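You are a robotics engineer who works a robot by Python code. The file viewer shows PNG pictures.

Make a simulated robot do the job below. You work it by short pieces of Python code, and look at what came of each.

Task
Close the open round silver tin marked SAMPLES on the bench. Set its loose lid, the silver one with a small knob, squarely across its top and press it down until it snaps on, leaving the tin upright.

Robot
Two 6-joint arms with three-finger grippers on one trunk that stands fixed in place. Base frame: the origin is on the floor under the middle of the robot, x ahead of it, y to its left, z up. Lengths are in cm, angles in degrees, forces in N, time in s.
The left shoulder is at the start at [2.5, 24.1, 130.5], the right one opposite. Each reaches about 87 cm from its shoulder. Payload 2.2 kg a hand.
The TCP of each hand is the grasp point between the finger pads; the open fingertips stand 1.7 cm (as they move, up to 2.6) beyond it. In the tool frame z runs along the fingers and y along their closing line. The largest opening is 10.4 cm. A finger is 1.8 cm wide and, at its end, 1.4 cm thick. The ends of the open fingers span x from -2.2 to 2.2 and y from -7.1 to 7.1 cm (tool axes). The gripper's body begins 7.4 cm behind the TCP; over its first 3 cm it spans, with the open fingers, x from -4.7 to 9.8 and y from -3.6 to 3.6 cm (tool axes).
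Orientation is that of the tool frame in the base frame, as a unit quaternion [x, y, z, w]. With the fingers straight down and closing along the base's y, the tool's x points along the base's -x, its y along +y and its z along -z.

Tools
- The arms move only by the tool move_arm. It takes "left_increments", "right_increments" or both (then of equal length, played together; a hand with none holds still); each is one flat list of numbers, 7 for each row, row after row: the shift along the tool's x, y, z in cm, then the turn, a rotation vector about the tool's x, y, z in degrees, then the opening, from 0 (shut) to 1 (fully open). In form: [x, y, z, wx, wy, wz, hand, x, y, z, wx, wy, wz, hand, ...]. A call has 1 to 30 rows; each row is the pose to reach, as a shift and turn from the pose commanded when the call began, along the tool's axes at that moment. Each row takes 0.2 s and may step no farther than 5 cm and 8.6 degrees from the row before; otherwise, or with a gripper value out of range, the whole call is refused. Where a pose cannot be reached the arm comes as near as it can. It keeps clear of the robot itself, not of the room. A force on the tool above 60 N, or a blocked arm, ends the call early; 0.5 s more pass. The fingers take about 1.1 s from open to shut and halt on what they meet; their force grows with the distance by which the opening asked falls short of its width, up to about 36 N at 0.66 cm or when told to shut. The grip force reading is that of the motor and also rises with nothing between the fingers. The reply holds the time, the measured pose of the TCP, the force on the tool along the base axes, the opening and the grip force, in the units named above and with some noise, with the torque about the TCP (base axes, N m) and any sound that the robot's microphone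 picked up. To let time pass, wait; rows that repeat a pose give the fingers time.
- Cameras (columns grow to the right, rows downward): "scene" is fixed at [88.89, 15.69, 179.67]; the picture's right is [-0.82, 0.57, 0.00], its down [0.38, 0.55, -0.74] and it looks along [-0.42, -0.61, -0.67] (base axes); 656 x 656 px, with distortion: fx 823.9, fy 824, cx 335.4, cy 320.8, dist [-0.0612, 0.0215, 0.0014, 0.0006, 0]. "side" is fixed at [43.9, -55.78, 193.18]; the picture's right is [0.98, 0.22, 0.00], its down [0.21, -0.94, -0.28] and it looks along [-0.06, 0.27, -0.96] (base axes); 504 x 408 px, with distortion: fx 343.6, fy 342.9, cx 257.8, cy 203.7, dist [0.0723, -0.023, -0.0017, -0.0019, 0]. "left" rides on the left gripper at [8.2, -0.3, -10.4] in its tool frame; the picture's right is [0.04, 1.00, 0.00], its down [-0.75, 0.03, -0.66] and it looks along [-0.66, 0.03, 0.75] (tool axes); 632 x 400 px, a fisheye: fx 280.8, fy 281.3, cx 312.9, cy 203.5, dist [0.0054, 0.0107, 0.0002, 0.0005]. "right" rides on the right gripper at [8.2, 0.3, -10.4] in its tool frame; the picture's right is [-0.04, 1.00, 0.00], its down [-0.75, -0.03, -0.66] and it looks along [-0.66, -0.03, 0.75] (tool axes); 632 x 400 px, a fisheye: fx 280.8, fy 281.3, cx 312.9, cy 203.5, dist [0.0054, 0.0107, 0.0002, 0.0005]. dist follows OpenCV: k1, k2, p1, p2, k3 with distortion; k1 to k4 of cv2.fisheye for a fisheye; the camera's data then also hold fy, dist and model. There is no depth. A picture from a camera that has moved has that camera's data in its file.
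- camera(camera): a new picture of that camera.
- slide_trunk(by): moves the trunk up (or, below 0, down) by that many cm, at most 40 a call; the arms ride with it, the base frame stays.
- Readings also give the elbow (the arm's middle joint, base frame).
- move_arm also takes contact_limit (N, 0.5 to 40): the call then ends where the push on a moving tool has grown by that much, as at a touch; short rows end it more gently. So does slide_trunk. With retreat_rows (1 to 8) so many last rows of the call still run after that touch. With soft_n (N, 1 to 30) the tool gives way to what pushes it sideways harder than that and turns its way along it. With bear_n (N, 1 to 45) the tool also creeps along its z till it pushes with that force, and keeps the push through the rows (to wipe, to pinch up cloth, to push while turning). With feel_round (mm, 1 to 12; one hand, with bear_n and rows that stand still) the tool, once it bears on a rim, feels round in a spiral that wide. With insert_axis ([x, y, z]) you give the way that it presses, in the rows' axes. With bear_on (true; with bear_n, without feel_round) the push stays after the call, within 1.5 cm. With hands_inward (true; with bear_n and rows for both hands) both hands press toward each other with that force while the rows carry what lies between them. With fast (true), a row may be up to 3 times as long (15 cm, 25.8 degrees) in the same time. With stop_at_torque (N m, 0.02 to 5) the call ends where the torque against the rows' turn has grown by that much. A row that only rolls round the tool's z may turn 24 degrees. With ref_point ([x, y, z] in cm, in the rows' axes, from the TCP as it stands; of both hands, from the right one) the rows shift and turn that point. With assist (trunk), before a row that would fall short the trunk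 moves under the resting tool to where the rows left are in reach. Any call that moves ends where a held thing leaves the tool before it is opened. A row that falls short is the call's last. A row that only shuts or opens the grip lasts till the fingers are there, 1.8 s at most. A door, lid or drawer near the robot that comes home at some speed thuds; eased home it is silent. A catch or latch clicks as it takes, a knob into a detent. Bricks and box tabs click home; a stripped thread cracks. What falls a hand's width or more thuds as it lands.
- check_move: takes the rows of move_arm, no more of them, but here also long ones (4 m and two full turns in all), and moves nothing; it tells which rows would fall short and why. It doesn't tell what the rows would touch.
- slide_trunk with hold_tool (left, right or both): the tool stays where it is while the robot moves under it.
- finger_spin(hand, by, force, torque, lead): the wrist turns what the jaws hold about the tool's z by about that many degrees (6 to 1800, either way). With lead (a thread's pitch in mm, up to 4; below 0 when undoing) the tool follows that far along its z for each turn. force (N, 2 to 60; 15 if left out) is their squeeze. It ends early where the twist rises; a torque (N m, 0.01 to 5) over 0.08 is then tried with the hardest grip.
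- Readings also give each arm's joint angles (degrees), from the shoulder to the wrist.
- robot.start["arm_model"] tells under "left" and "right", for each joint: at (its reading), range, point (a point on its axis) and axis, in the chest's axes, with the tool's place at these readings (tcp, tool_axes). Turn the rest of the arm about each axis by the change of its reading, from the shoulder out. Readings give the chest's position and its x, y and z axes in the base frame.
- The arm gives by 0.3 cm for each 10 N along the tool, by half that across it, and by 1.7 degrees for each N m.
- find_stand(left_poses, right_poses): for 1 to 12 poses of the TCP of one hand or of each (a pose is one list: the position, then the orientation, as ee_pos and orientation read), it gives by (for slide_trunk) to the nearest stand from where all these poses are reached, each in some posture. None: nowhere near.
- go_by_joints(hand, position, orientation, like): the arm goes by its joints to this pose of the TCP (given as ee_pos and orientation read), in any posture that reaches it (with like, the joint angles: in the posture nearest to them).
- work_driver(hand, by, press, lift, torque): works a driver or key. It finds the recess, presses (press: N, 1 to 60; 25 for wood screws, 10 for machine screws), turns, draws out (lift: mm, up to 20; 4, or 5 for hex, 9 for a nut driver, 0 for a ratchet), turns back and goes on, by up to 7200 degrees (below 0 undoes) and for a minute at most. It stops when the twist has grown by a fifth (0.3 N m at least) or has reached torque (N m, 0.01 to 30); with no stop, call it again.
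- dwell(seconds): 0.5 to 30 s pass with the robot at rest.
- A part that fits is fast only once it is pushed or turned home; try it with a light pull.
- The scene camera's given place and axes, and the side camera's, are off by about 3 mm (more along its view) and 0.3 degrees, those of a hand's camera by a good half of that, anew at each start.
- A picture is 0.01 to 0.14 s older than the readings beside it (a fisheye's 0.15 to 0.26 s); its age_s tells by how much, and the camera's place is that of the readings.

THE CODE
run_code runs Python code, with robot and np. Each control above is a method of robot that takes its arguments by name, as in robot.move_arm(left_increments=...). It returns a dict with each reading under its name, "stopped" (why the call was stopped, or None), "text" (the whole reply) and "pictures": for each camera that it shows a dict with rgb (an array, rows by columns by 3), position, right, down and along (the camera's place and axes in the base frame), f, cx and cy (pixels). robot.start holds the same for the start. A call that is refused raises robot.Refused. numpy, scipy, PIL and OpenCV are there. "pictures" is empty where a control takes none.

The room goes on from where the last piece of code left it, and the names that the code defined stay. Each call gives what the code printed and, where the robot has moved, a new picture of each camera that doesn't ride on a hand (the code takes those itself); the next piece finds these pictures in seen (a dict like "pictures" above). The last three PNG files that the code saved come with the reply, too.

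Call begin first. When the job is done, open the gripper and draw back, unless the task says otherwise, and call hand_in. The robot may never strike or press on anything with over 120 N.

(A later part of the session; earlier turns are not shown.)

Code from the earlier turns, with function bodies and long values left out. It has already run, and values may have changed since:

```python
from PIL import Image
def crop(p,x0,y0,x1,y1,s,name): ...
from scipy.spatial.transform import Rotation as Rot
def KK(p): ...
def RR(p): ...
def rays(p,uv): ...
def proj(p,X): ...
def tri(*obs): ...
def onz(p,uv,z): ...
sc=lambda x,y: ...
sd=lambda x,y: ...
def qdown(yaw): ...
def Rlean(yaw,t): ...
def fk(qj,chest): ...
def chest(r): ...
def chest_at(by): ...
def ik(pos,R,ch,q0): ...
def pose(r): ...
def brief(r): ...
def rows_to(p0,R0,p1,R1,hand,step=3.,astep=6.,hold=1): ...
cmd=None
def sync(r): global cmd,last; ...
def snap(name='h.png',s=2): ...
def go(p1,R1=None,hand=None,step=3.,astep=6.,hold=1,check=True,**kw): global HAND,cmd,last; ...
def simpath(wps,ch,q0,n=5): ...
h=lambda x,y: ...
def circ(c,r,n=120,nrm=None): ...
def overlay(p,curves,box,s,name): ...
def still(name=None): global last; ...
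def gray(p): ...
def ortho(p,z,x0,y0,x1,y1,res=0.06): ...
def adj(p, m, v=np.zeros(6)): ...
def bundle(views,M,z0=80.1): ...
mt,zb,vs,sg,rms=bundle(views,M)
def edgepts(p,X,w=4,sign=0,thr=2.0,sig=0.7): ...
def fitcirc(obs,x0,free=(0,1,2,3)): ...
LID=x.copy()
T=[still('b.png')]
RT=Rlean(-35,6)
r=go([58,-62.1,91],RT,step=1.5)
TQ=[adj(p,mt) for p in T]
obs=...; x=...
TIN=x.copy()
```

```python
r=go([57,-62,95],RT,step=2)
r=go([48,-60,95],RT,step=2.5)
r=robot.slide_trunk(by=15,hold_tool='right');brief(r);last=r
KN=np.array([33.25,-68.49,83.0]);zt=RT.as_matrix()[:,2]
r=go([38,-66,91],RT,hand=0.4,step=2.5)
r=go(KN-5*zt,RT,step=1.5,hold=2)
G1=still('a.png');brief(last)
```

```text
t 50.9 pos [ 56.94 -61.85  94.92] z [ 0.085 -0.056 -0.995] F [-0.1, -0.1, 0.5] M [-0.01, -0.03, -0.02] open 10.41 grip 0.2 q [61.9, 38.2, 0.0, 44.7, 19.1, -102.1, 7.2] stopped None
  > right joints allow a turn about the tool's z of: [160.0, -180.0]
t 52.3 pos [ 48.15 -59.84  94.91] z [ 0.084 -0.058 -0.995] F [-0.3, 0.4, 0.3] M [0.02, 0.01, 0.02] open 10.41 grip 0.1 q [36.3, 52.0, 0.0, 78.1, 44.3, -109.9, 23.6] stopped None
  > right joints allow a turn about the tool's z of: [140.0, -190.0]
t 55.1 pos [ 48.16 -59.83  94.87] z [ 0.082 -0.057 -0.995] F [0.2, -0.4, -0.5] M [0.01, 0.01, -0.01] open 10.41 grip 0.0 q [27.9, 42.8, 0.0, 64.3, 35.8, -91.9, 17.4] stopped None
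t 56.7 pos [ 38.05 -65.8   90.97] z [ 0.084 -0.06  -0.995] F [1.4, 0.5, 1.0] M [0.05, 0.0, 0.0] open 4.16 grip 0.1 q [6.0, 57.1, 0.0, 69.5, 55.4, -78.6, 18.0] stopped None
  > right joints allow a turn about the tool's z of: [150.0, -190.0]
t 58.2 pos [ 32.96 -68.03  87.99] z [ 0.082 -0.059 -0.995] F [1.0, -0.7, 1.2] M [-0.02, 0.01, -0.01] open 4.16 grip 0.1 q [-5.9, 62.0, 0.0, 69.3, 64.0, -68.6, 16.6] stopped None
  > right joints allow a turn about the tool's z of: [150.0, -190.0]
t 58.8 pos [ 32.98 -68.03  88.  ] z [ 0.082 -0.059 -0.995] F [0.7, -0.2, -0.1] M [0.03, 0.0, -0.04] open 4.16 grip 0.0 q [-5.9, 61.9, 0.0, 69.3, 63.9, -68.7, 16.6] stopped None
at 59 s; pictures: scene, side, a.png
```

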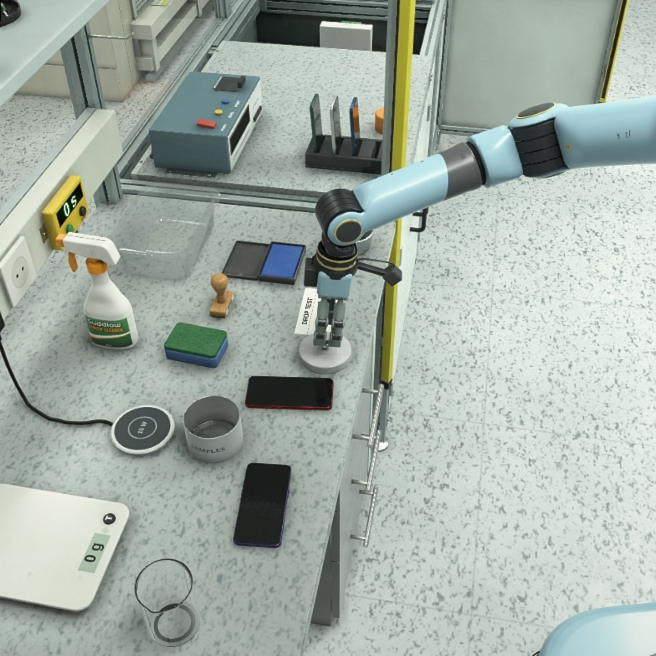

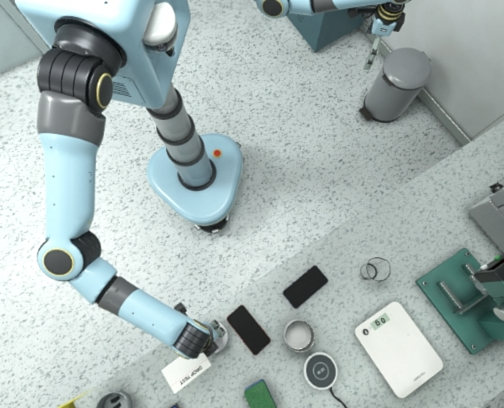

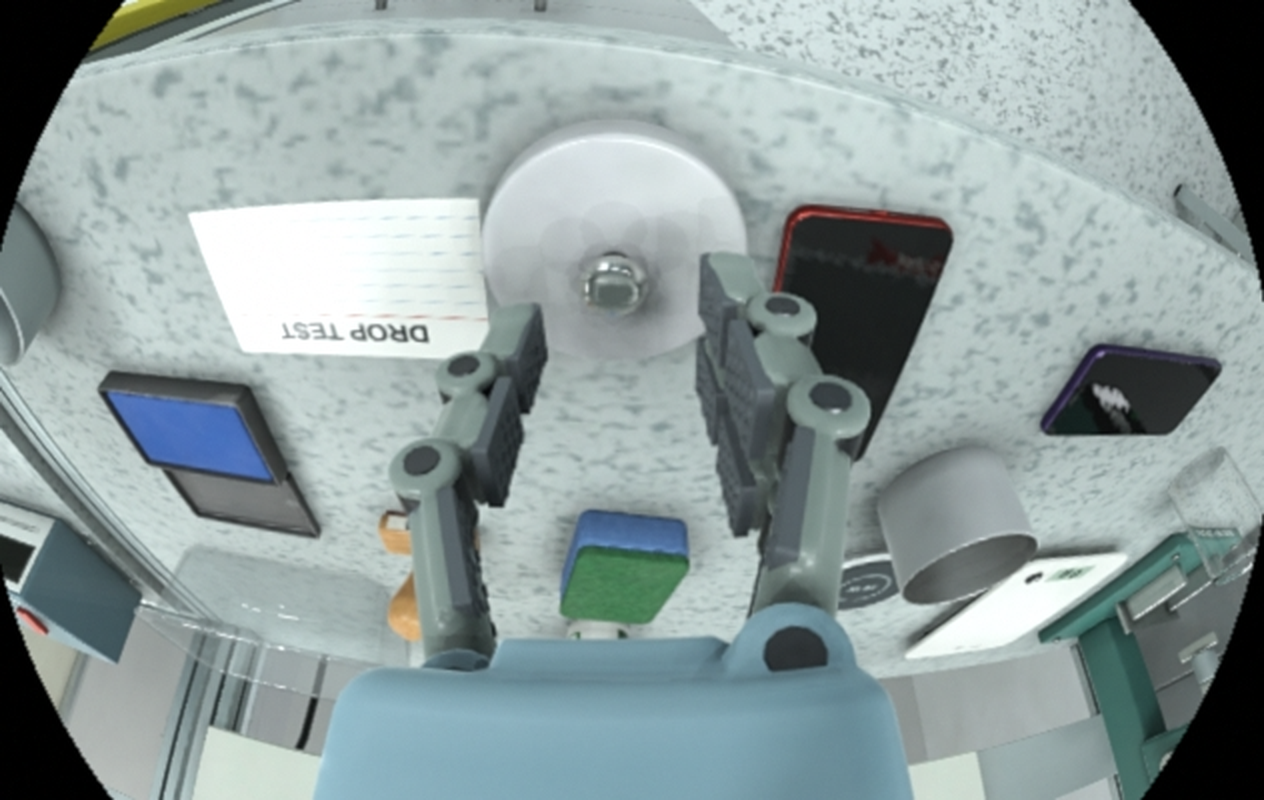

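```python
def lidfit(p,x0,mask=None,w=3,free=(0,1)):
    x=np.array(x0,float)
    for it in range(3):
        X=circ(x[:3],x[3]);e=edgepts(p,X,w=w if it==0 else 2,sign=-1)
        ok=~np.isnan(e[:,0])
        if mask is not None: ok&=mask(proj(p,X))
        x,err=fitcirc([(p,e[ok])],x,free)
    return x,err
g=adj(G1,mt)
x,err=lidfit(g,LID,mask=lambda uv:(uv[:,1]<120)|((uv[:,0]>278)&(uv[:,0]<343)));print(x,err)
tp,tR=G1['tcp'];kt=tR.inv().apply(np.r_[x[:2],83.0]-tp);print('knob in tool',kt)
p=cmd[0]+RT.apply([kt[0],kt[1],2.0])
r=go(p,RT,hand=0.32,step=0.7,hold=2)
r=go(p+2.0*zt,RT,step=0.15,contact_limit=3)
G2=still('a.png');brief(last)
```

```text
[ 33.1614363  -68.45381859  81.67917487   4.3987988 ] 0.01284535194574854
knob in tool [ 0.1159219  -0.23486449  5.01437355]
t 59.9 pos [ 32.87 -68.19  85.84] z [ 0.082 -0.059 -0.995] F [-0.6, 0.5, 0.0] M [0.03, -0.02, -0.03] open 3.27 grip 0.1 q [-3.2, 58.5, 0.0, 65.4, 60.9, -68.2, 13.7] stopped None
  > right joints allow a turn about the tool's z of: [150.0, -180.0]
t 63.0 pos [ 32.98 -68.47  84.58] z [ 0.082 -0.059 -0.995] F [-0.7, 0.4, 0.8] M [0.06, 0.02, 0.02] open 3.27 grip 0.2 q [-0.5, 56.0, 0.0, 61.6, 58.6, -67.9, 11.0] stopped stopped in row 13 (right hand): the force on the tool changed by as much as was asked; the commanded pose now lies on the row's line, as far along as the tool got
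  > right joints allow a turn about the tool's z of: [160.0, -180.0]
  > stopped in row 13 (right hand): the force on the tool changed by as much as was asked; the commanded pose now lies on the row's line, as far along as the tool got
t 63.6 pos [ 32.95 -68.42  84.58] z [ 0.082 -0.059 -0.995] F [0.3, 0.4, 1.7] M [0.04, -0.01, -0.01] open 3.27 grip 0.0 q [-0.8, 56.1, 0.0, 61.9, 58.7, -67.8, 11.3] stopped None
at 64 s; pictures: scene, side, a.png
```

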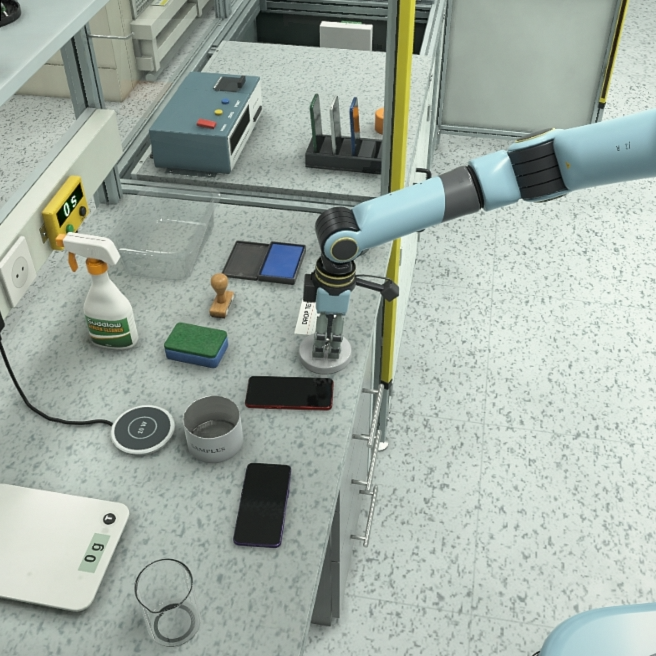

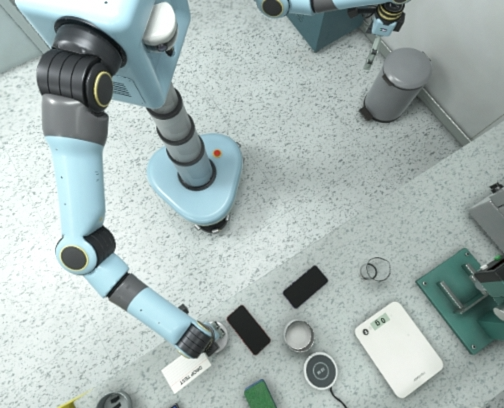

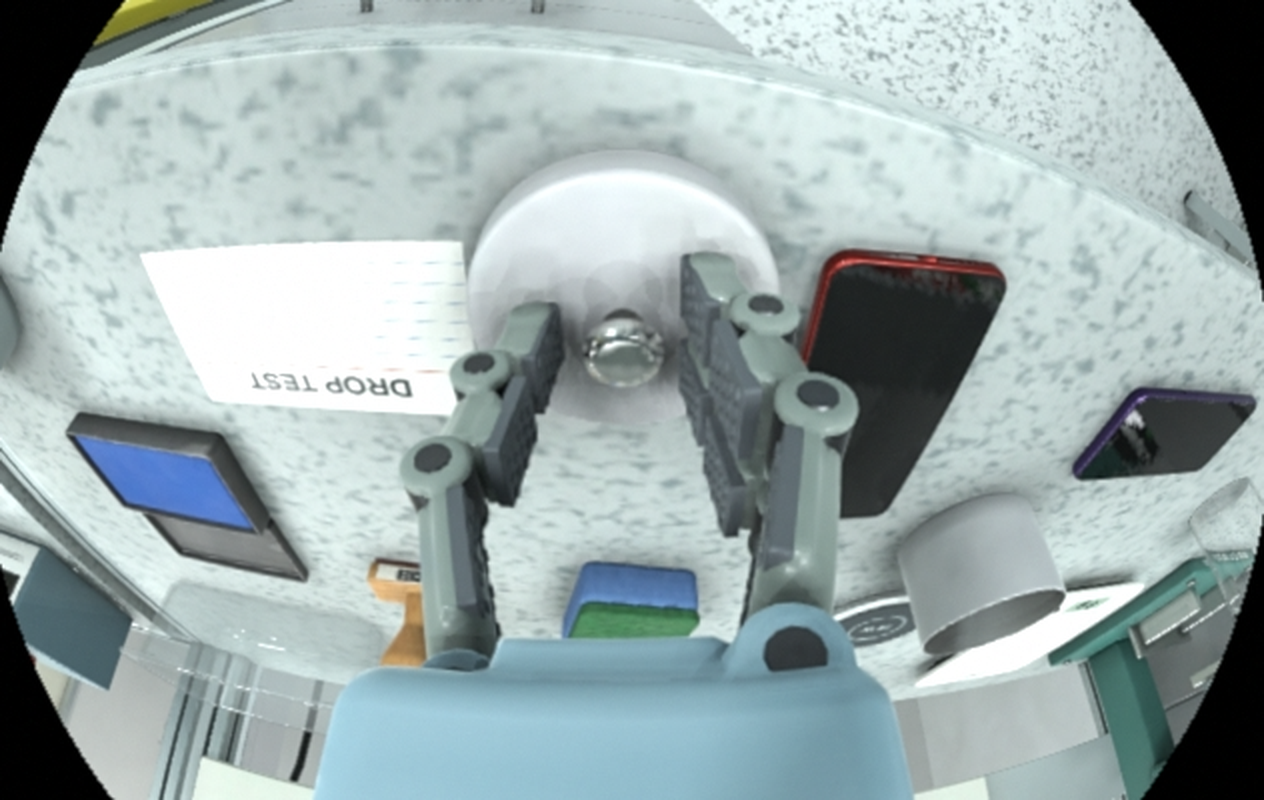

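```python
g=adj(G2,mt)
x,err=lidfit(g,LID,mask=lambda uv:(uv[:,1]<150));print(x,err)
tp,tR=G2['tcp'];kt=tR.inv().apply(np.r_[x[:2],83.0]-tp);print('knob in tool',kt)
sync(last);cmd=(cmd[0],RT)
r=go(cmd[0]+RT.apply([kt[0],kt[1],-0.2]),RT,hold=2)
r=go(cmd[0],RT,hand=0.22,hold=2)
r=go(cmd[0],RT,hand=0.0,hold=3)
G3=still('a.png');brief(last)
```

```text
[ 33.23295564 -68.51789417  81.67917487   4.3987988 ] 0.0077578416867489786
knob in tool [-0.12674173  0.0846723   1.60087923]
t 64.3 pos [ 33.08 -68.38  84.63] z [ 0.082 -0.059 -0.995] F [0.1, -0.8, 0.7] M [0.01, -0.03, -0.04] open 3.27 grip 0.2 q [-0.4, 56.1, 0.0, 62.0, 58.5, -68.2, 11.3] stopped None
  > right joints allow a turn about the tool's z of: [160.0, -180.0]
t 65.3 pos [ 33.12 -68.4   84.68] z [ 0.082 -0.059 -0.995] F [-0.2, 0.2, -0.3] M [0.03, 0.01, 0.04] open 2.27 grip 0.1 q [-0.3, 56.1, 0.0, 61.9, 58.5, -68.2, 11.3] stopped None
  > right joints allow a turn about the tool's z of: [160.0, -180.0]
t 66.7 pos [ 33.12 -68.49  84.81] z [ 0.081 -0.061 -0.995] F [-0.6, -0.9, 1.8] M [-0.09, 0.01, 0.0] open 1.96 grip 35.6 q [-0.4, 56.1, 0.0, 62.0, 58.4, -68.3, 11.5] stopped None
  > right joints allow a turn about the tool's z of: [160.0, -180.0]
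t 67.3 pos [ 33.12 -68.48  84.81] z [ 0.081 -0.061 -0.995] F [-0.1, 0.5, 1.3] M [-0.08, 0.05, -0.01] open 1.96 grip 36.3 q [-0.4, 56.1, 0.0, 62.1, 58.4, -68.3, 11.5] stopped None
at 67 s; pictures: scene, side, a.png
```

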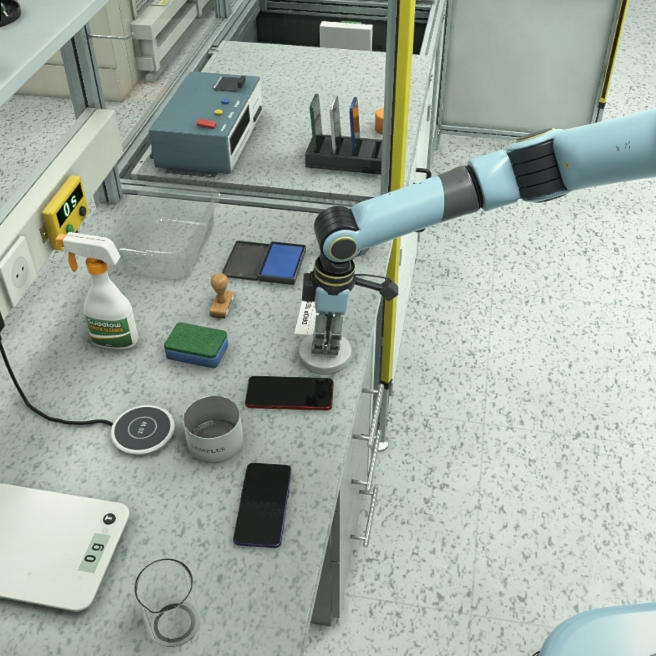

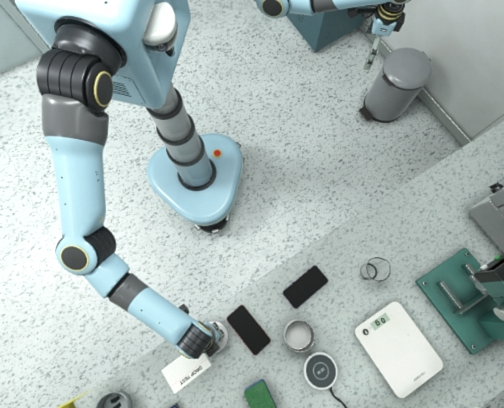

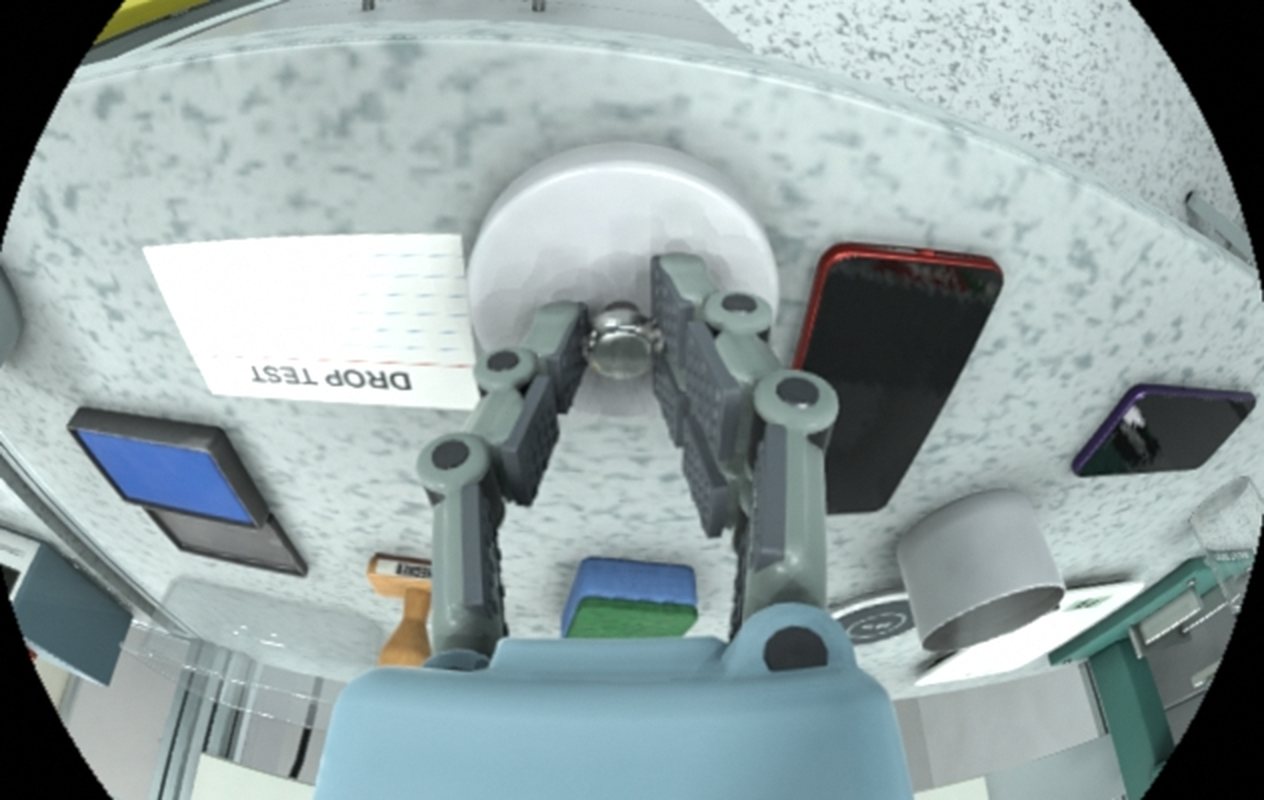

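```python
g=adj(G3,mt)
x3,err=lidfit(g,LID,mask=lambda uv:(uv[:,1]<150));print(x3,err)
tp,tR=G3['tcp'];LT=tR.inv().apply(x3[:3]-tp);LN=tR.inv().apply([0,0,1]);print('lid top in tool',LT,LN)
r=go(cmd[0]+[0,0,2],RT,step=0.5)
r=go(cmd[0]+[1,1,5],RT,step=1.2)
G4=still('a.png');brief(last)
g=adj(G4,mt);tp,tR=G4['tcp']
c=tp+tR.apply(LT)
overlay(g,[circ(c,4.4),circ(c-[0,0,1.48],4.4)],(220,55,405,225),5,'b.png')
```

```text
[ 33.34030451 -68.23676989  81.67917487   4.3987988 ] 0.012711356130946871
lid top in tool [0.27701599 0.33683991 3.11762121] [-0.10160651 -0.00359911 -0.99481816]
t 68.6 pos [ 33.09 -68.41  86.76] z [ 0.082 -0.059 -0.995] F [0.4, -0.7, -1.5] M [-0.01, 0.02, -0.01] open 1.96 grip 36.6 q [-3.0, 59.2, 0.0, 65.9, 61.3, -69.0, 14.0] stopped None
  > right joints allow a turn about the tool's z of: [150.0, -180.0]
t 70.1 pos [ 34.1  -67.43  91.74] z [ 0.082 -0.057 -0.995] F [0.0, 0.2, 0.1] M [-0.03, -0.02, -0.02] open 1.96 grip 36.2 q [-6.8, 66.4, 0.0, 74.3, 67.0, -71.2, 20.7] stopped None
  > right joints allow a turn about the tool's z of: [150.0, -190.0]
t 70.7 pos [ 34.11 -67.43  91.71] z [ 0.082 -0.057 -0.995] F [0.1, -0.6, -0.9] M [-0.03, 0.0, 0.04] open 1.96 grip 35.7 q [-6.7, 66.3, 0.0, 74.3, 66.9, -71.2, 20.7] stopped None
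at 71 s; pictures: scene, side, a.png, b.png
```

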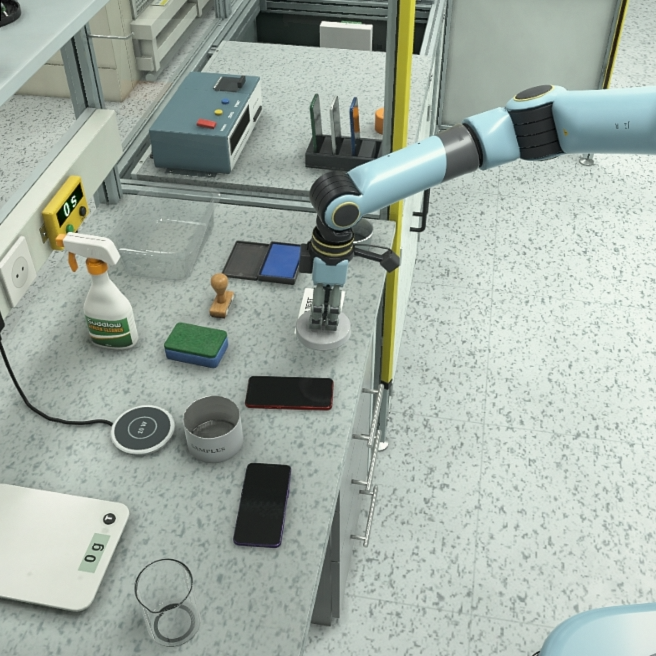

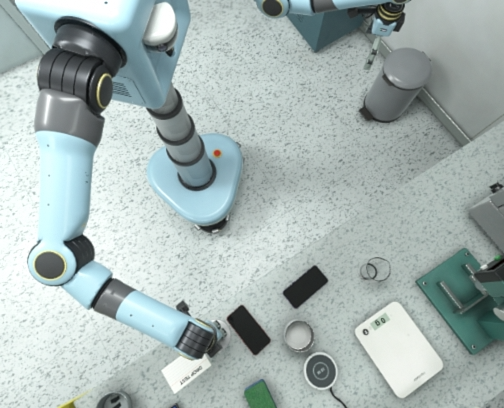

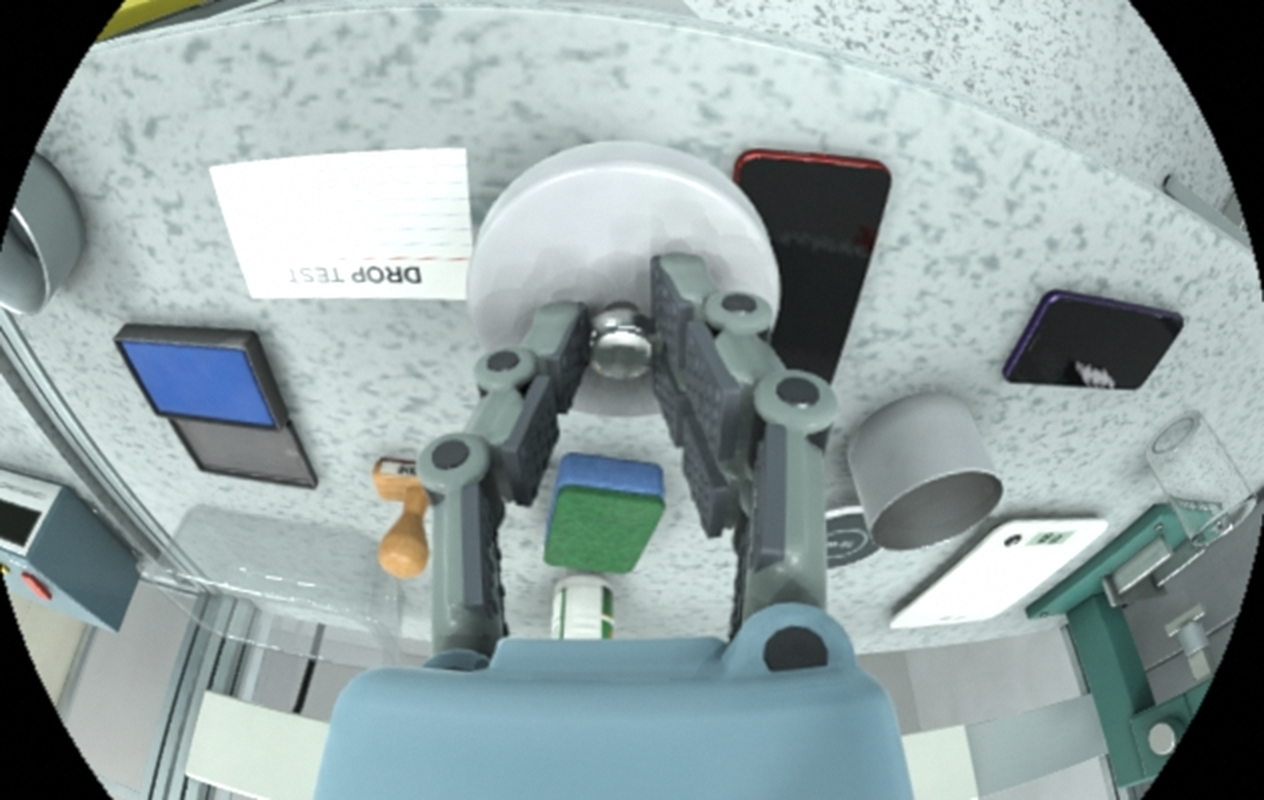

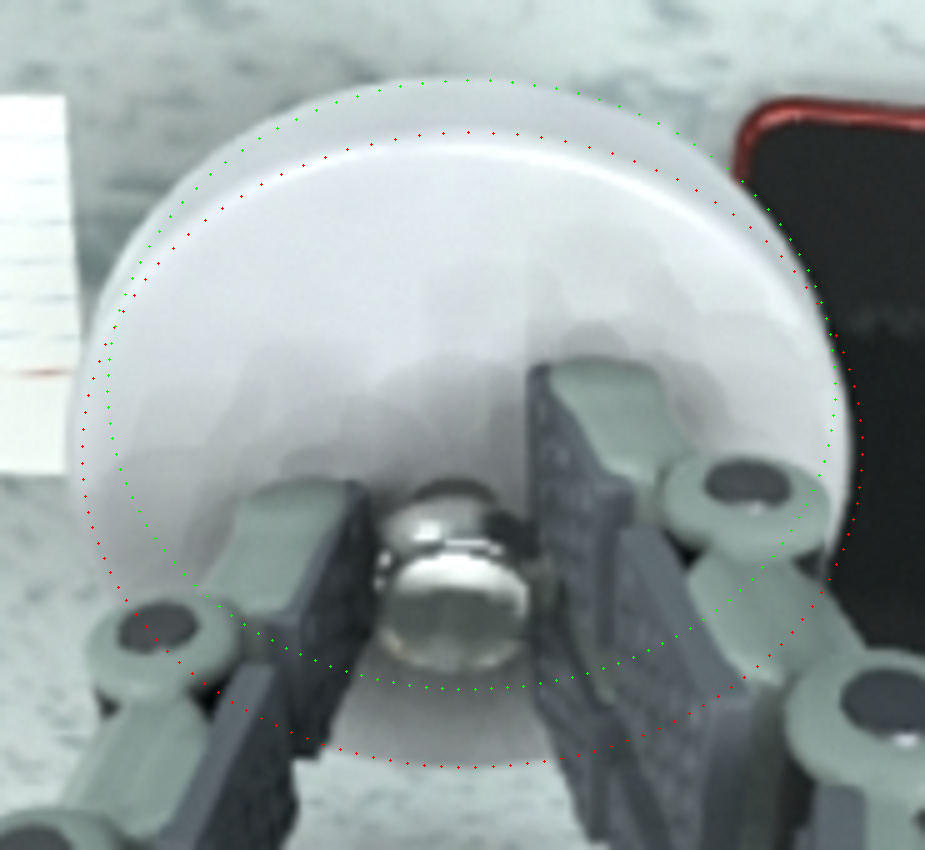

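```python
def lidmask(uv): return (uv[:,1]<145)|((uv[:,0]<250)&(uv[:,1]<168))|((uv[:,0]>294)&(uv[:,0]<326)&(uv[:,1]>195))
def lid_in_tool(G,LT0,name=None):
    g=adj(G,mt);tp,tR=G['tcp'];c=tp+tR.apply(LT0)
    x=np.r_[c,4.4]
    for it in range(4):
        X=circ(x[:3],x[3],240);uv=proj(g,X)
        e=edgepts(g,X,w=3,sign=0,thr=2);ok=~np.isnan(e[:,0])&lidmask(uv)&(uv[:,1]>125)
        x,err=fitcirc([(g,e[ok])],x,(0,1))
    if name: overlay(g,[circ(x[:3],4.4),circ(x[:3]-[0,0,1.48],4.4)],(220,55,405,225),5,name)
    return tR.inv().apply(x[:3]-tp),x,err,ok.sum()
L0=np.array([0.3,0.05,3.12])
print(lid_in_tool(G3,L0,'a.png'));print(lid_in_tool(G4,L0,'b.png'))
```

```text
(array([0.33723732, 0.01037756, 3.11634009]), array([ 33.10403361, -68.46994046,  81.67550544,   4.4       ]), np.float64(0.0458128287322066), np.int64(32))
(array([0.29171889, 0.15636991, 3.1208582 ]), array([ 34.21890993, -67.31453812,  88.57565565,   4.4       ]), np.float64(0.028915887735141865), np.int64(55))
at 71 s; pictures: a.png, b.png
```

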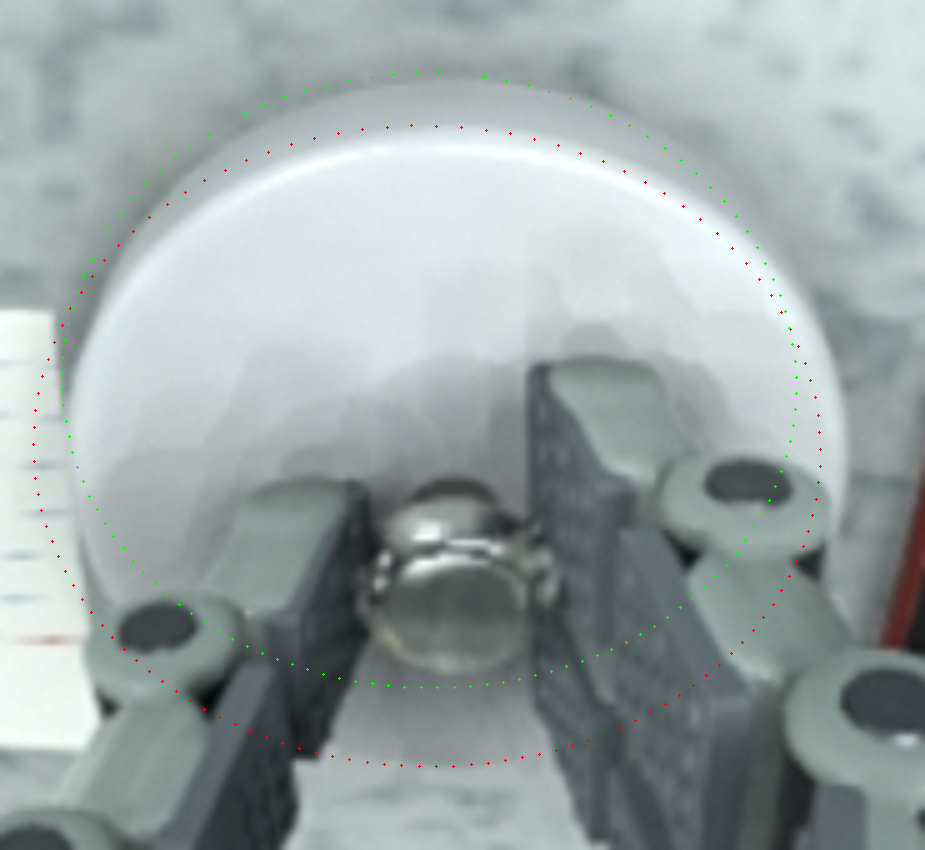

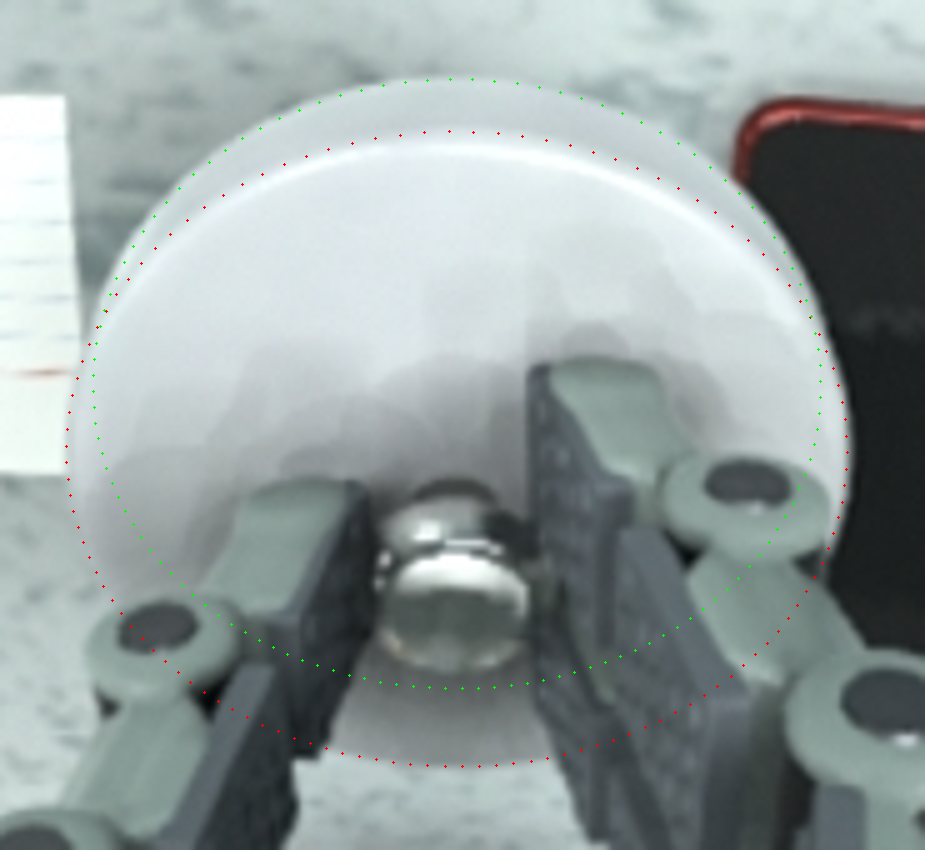

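```python
LT=np.array([0.29,0.156,3.12])
r=go([48,-60,95],RT,step=2)
r=robot.slide_trunk(by=-15,hold_tool='right');brief(r);last=r
off=RT.apply(LT)
tgt=np.r_[TIN[:2]-off[:2],93.5];print(tgt)
r=go(tgt,RT,step=1.5,hold=2)
G5=still('a.png');brief(last)
print(lid_in_tool(G5,LT))
g=adj(G5,mt);tp,tR=G5['tcp'];c=tp+tR.apply(LT);print('lid',c,'tin',TIN)
overlay(g,[circ(c,4.4),circ(c-[0,0,1.48],4.4),circ(TIN[:3],4.27),circ([TIN[0],TIN[1],80.2],4.27)],(220,20,405,225),5,'b.png')
```

```text
t 73.1 pos [ 47.91 -59.95  94.95] z [ 0.085 -0.062 -0.994] F [-0.3, -0.2, 0.5] M [0.04, 0.0, 0.02] open 1.96 grip 35.4 q [27.3, 43.1, 0.0, 65.1, 36.1, -91.8, 17.9] stopped None
  > right joints allow a turn about the tool's z of: [150.0, -190.0]
t 76.0 pos [ 47.95 -59.85  94.93] z [ 0.087 -0.057 -0.995] F [0.1, 0.0, -0.3] M [0.01, 0.0, -0.02] open 1.96 grip 35.6 q [36.2, 52.4, 0.0, 78.7, 44.8, -110.1, 24.0] stopped None
[ 57.96647333 -62.55246241  93.5       ]
t 78.0 pos [ 58.01 -62.44  93.5 ] z [ 0.088 -0.059 -0.994] F [0.6, 0.2, 0.1] M [0.01, -0.01, -0.01] open 1.96 grip 36.0 q [64.9, 37.1, 0.0, 37.8, 16.6, -97.8, 5.4] stopped None
  > right joints allow a turn about the tool's z of: [160.0, -170.0]
t 78.6 pos [ 58.01 -62.44  93.5 ] z [ 0.087 -0.057 -0.995] F [0.5, -0.3, 0.2] M [0.01, 0.01, 0.03] open 1.96 grip 36.1 q [65.0, 37.1, 0.0, 37.8, 16.6, -97.8, 5.4] stopped None
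(array([ 0.06604223, -0.02411287,  3.14275464]), array([ 58.21543124, -62.60003541,  90.36726375,   4.4       ]), np.float64(0.015206250562657786), np.int64(49))
lid [ 58.13351327 -62.32362096  90.36726375] tin [ 58.08684758 -62.44630853  85.85251293   4.17264857]
at 79 s; pictures: scene, side, a.png, b.png
```

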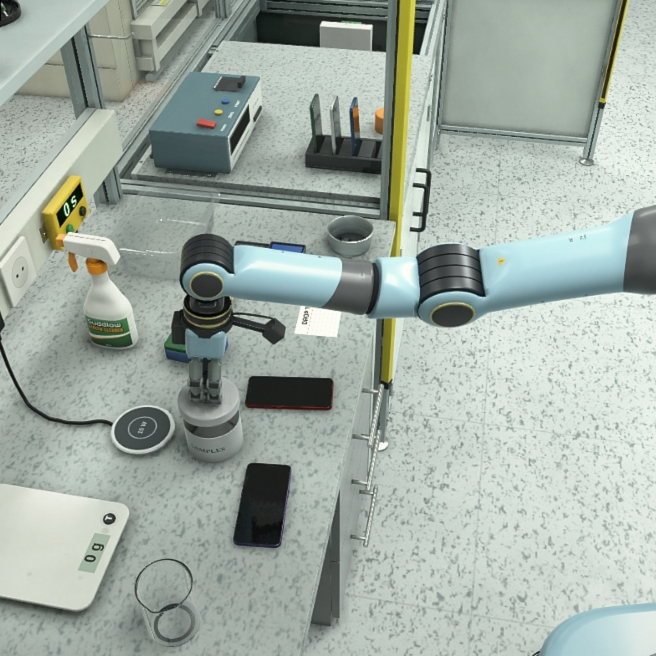

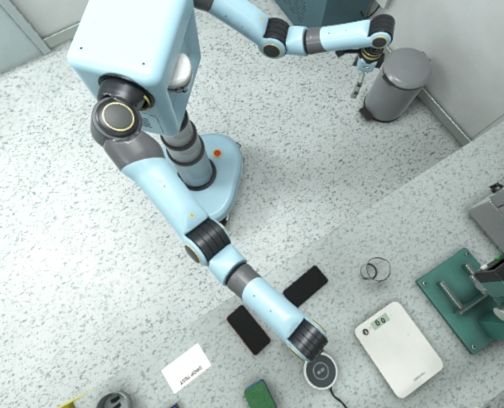

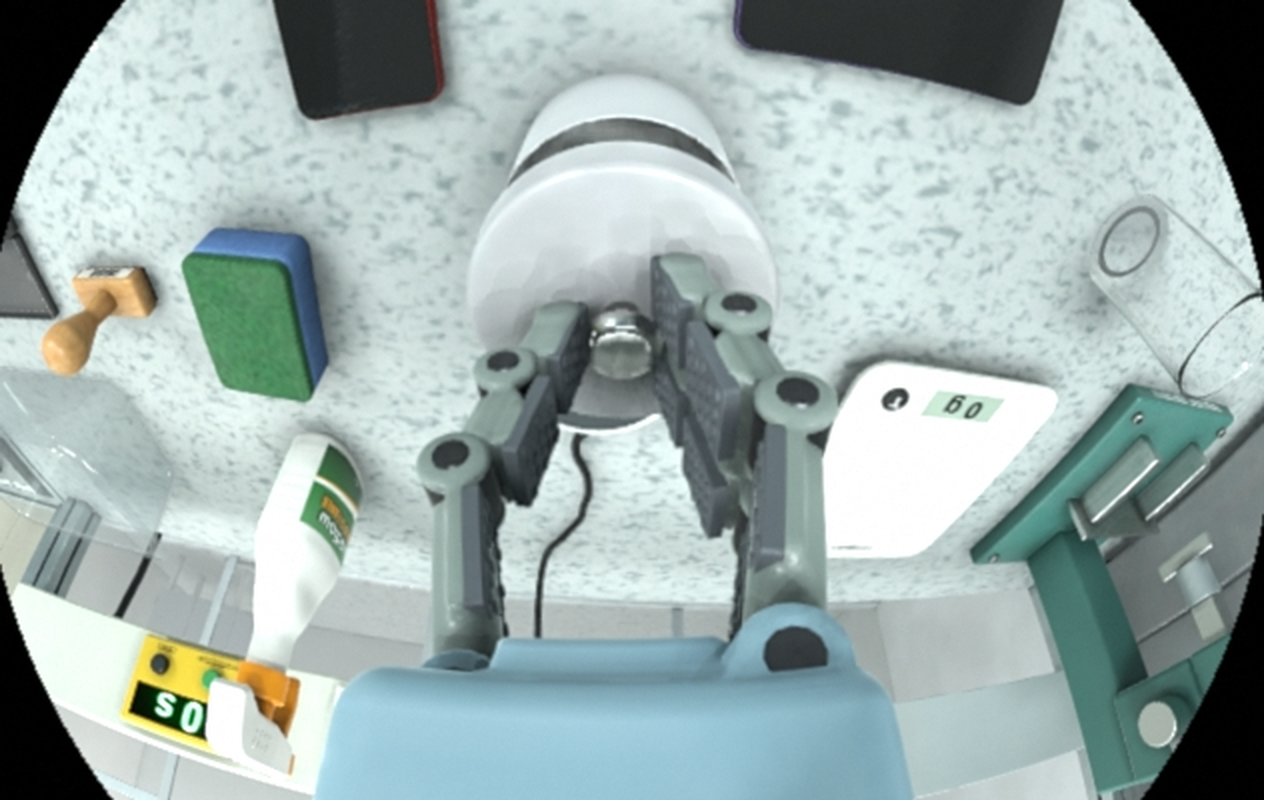

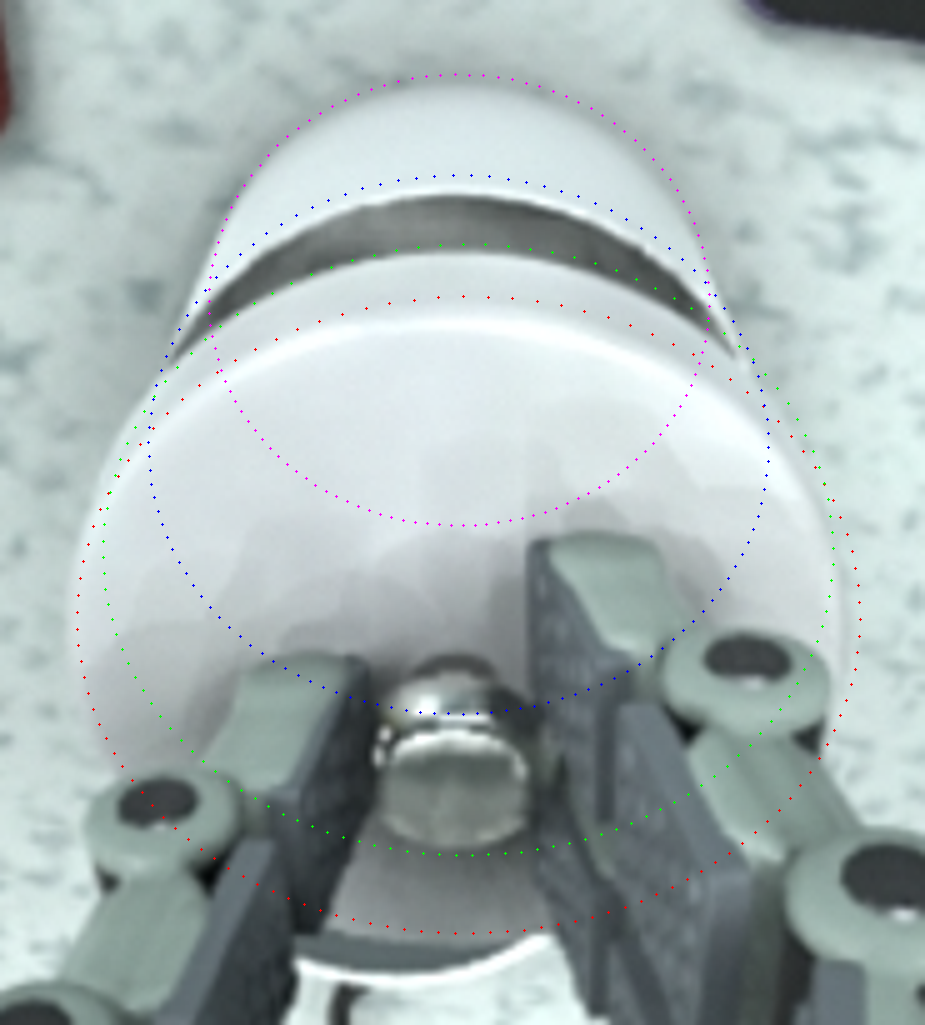

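```python
g4=adj(G4,mt);LC=RR(g4)@(np.array([34.21890993,-67.31453812,88.57565565])-g4['position'])
def near_edge(g,x,sign,w=3,half=55,thr=4):
    x=np.array(x,float)
    d=np.array(g['position'])[:2]-x[:2];d/=np.linalg.norm(d)
    for it in range(3):
        X=circ(x[:3],x[3],240);u=(X[:,:2]-x[:2])/x[3]
        e=edgepts(g,X,w=w,sign=sign,thr=thr);ok=~np.isnan(e[:,0])&(u@d>np.cos(np.radians(half)))
        x,err=fitcirc([(g,e[ok])],x,(0,1))
    return x,err,ok.sum()
def compare(G,name=None,half=50):
    g=adj(G,mt);c=g['position']+RR(g).T@LC
    t,e,n=near_edge(g,TIN,1,half=half);b,e2,n2=near_edge(g,np.r_[c-[0,0,1.48],4.4],-1,half=half)
    print('lid top',c.round(2),'lid bottom edge',b.round(2),round(e2,3),n2,'tin',t.round(2),round(e,3),n)
    if name: overlay(g,[circ(c,4.4),circ(b[:3],4.4),circ(t[:3],t[3])],(220,20,405,225),5,name)
    return c,b,t
compare(G5,'b.png')
print('check near-edge fit on bare tin',near_edge(TQ[4],TIN,1,half=50),near_edge(TQ[1],TIN,1,half=50))
for k in range(2): compare(still())
crop(seen['scene'],160,350,270,470,8,'a.png')
```

```text
lid top [ 58.13 -62.5   90.39] lid bottom edge [ 58.1  -62.48  88.91   4.4 ] 0.006 67 tin [ 58.18 -62.57  85.85   4.17] 0.007 67
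check near-edge fit on bare tin (array([ 58.10329086, -62.44765219,  85.85251293,   4.17264857]), np.float64(0.00611263129795514), np.int64(67)) (array([ 58.07602118, -62.40348744,  85.85251293,   4.17264857]), np.float64(0.0049982822615479705), np.int64(67))
lid top [ 58.13 -62.51  90.39] lid bottom edge [ 58.11 -62.49  88.91   4.4 ] 0.007 67 tin [ 58.18 -62.58  85.85   4.17] 0.008 67
lid top [ 58.13 -62.5   90.39] lid bottom edge [ 58.11 -62.48  88.91   4.4 ] 0.006 67 tin [ 58.19 -62.57  85.85   4.17] 0.008 67
at 80 s; pictures: scene, side, b.png, a.png
```

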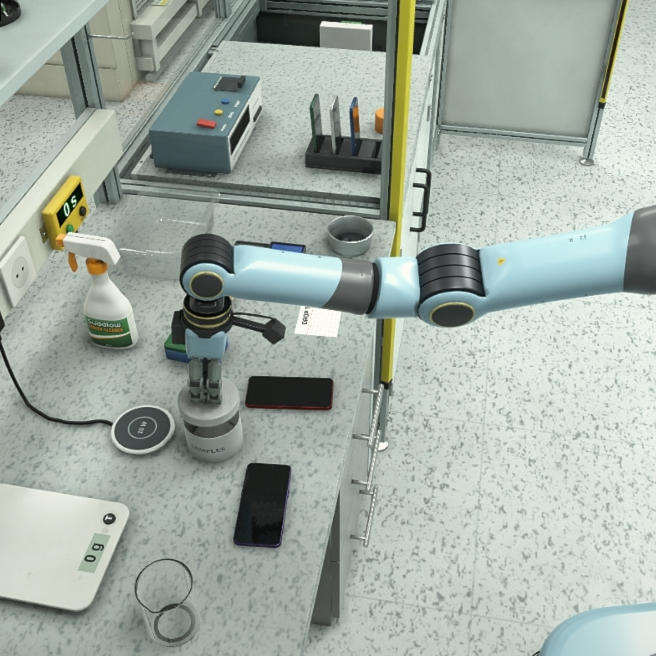

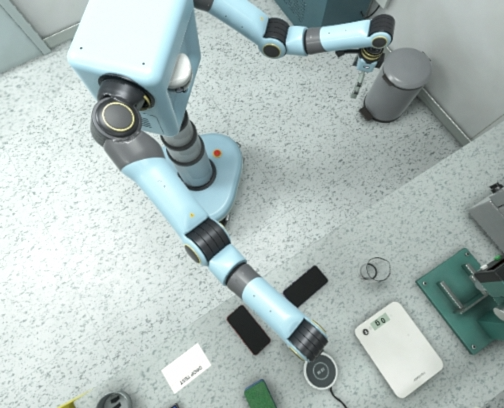

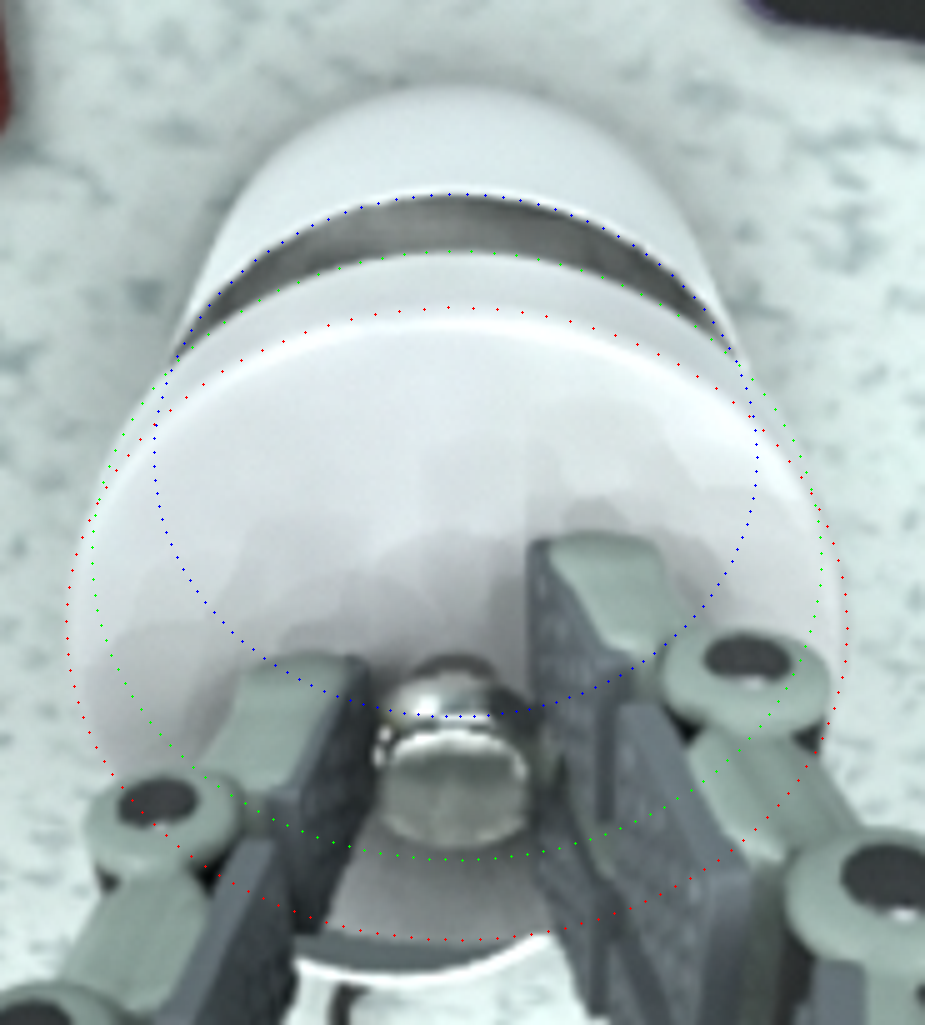

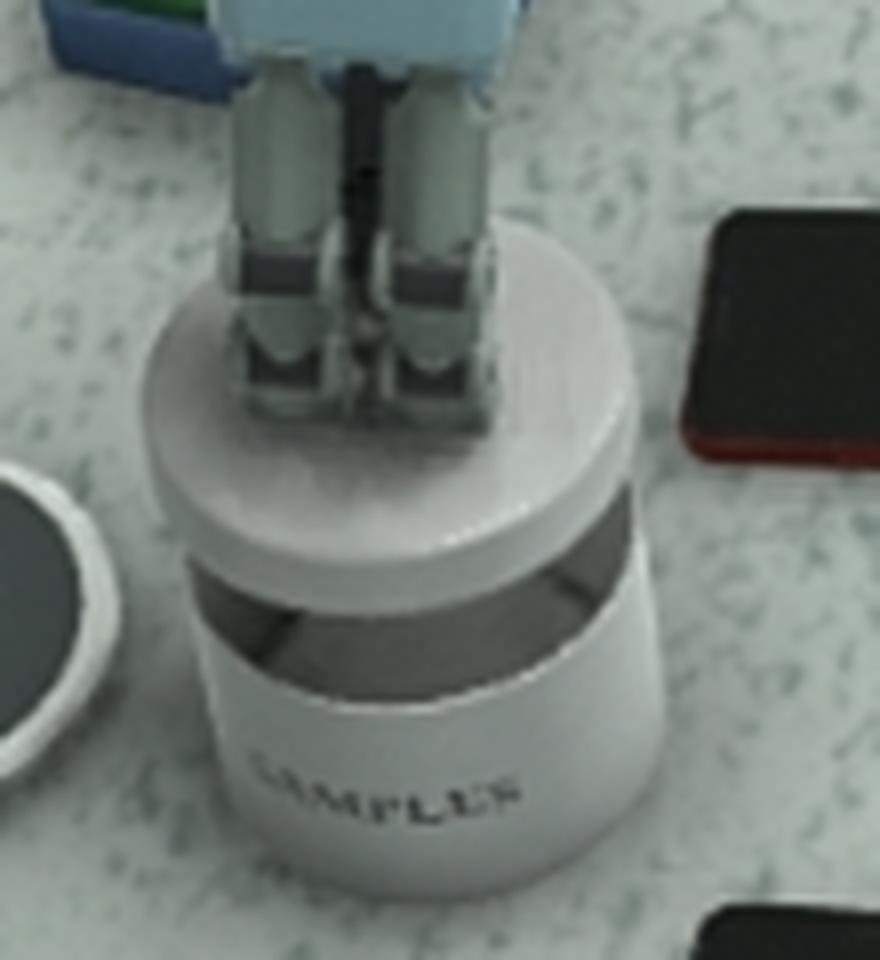

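```python
r=go(cmd[0]+[0.06,-0.08,-1.9],RT,step=0.4,hold=2)
G6=still();c,b,t=compare(G6,'b.png',half=40)
s=robot.camera(camera='scene')['pictures']['scene'];crop(s,160,360,270,470,8,'a.png')
```

```text
t 81.3 pos [ 57.95 -62.41  91.36] z [ 0.088 -0.059 -0.994] F [-0.1, 0.4, -0.7] M [-0.04, 0.02, 0.01] open 1.96 grip 36.1 q [64.3, 36.8, 0.0, 35.0, 16.6, -94.5, 4.9] stopped None
  > right joints allow a turn about the tool's z of: [160.0, -170.0]
lid top [ 58.15 -62.56  88.3 ] lid bottom edge [ 58.15 -62.53  86.82   4.4 ] 0.006 48 tin [ 58.11 -62.46  85.85   4.17] 0.021 54
at 82 s; pictures: scene, side, b.png, a.png
```

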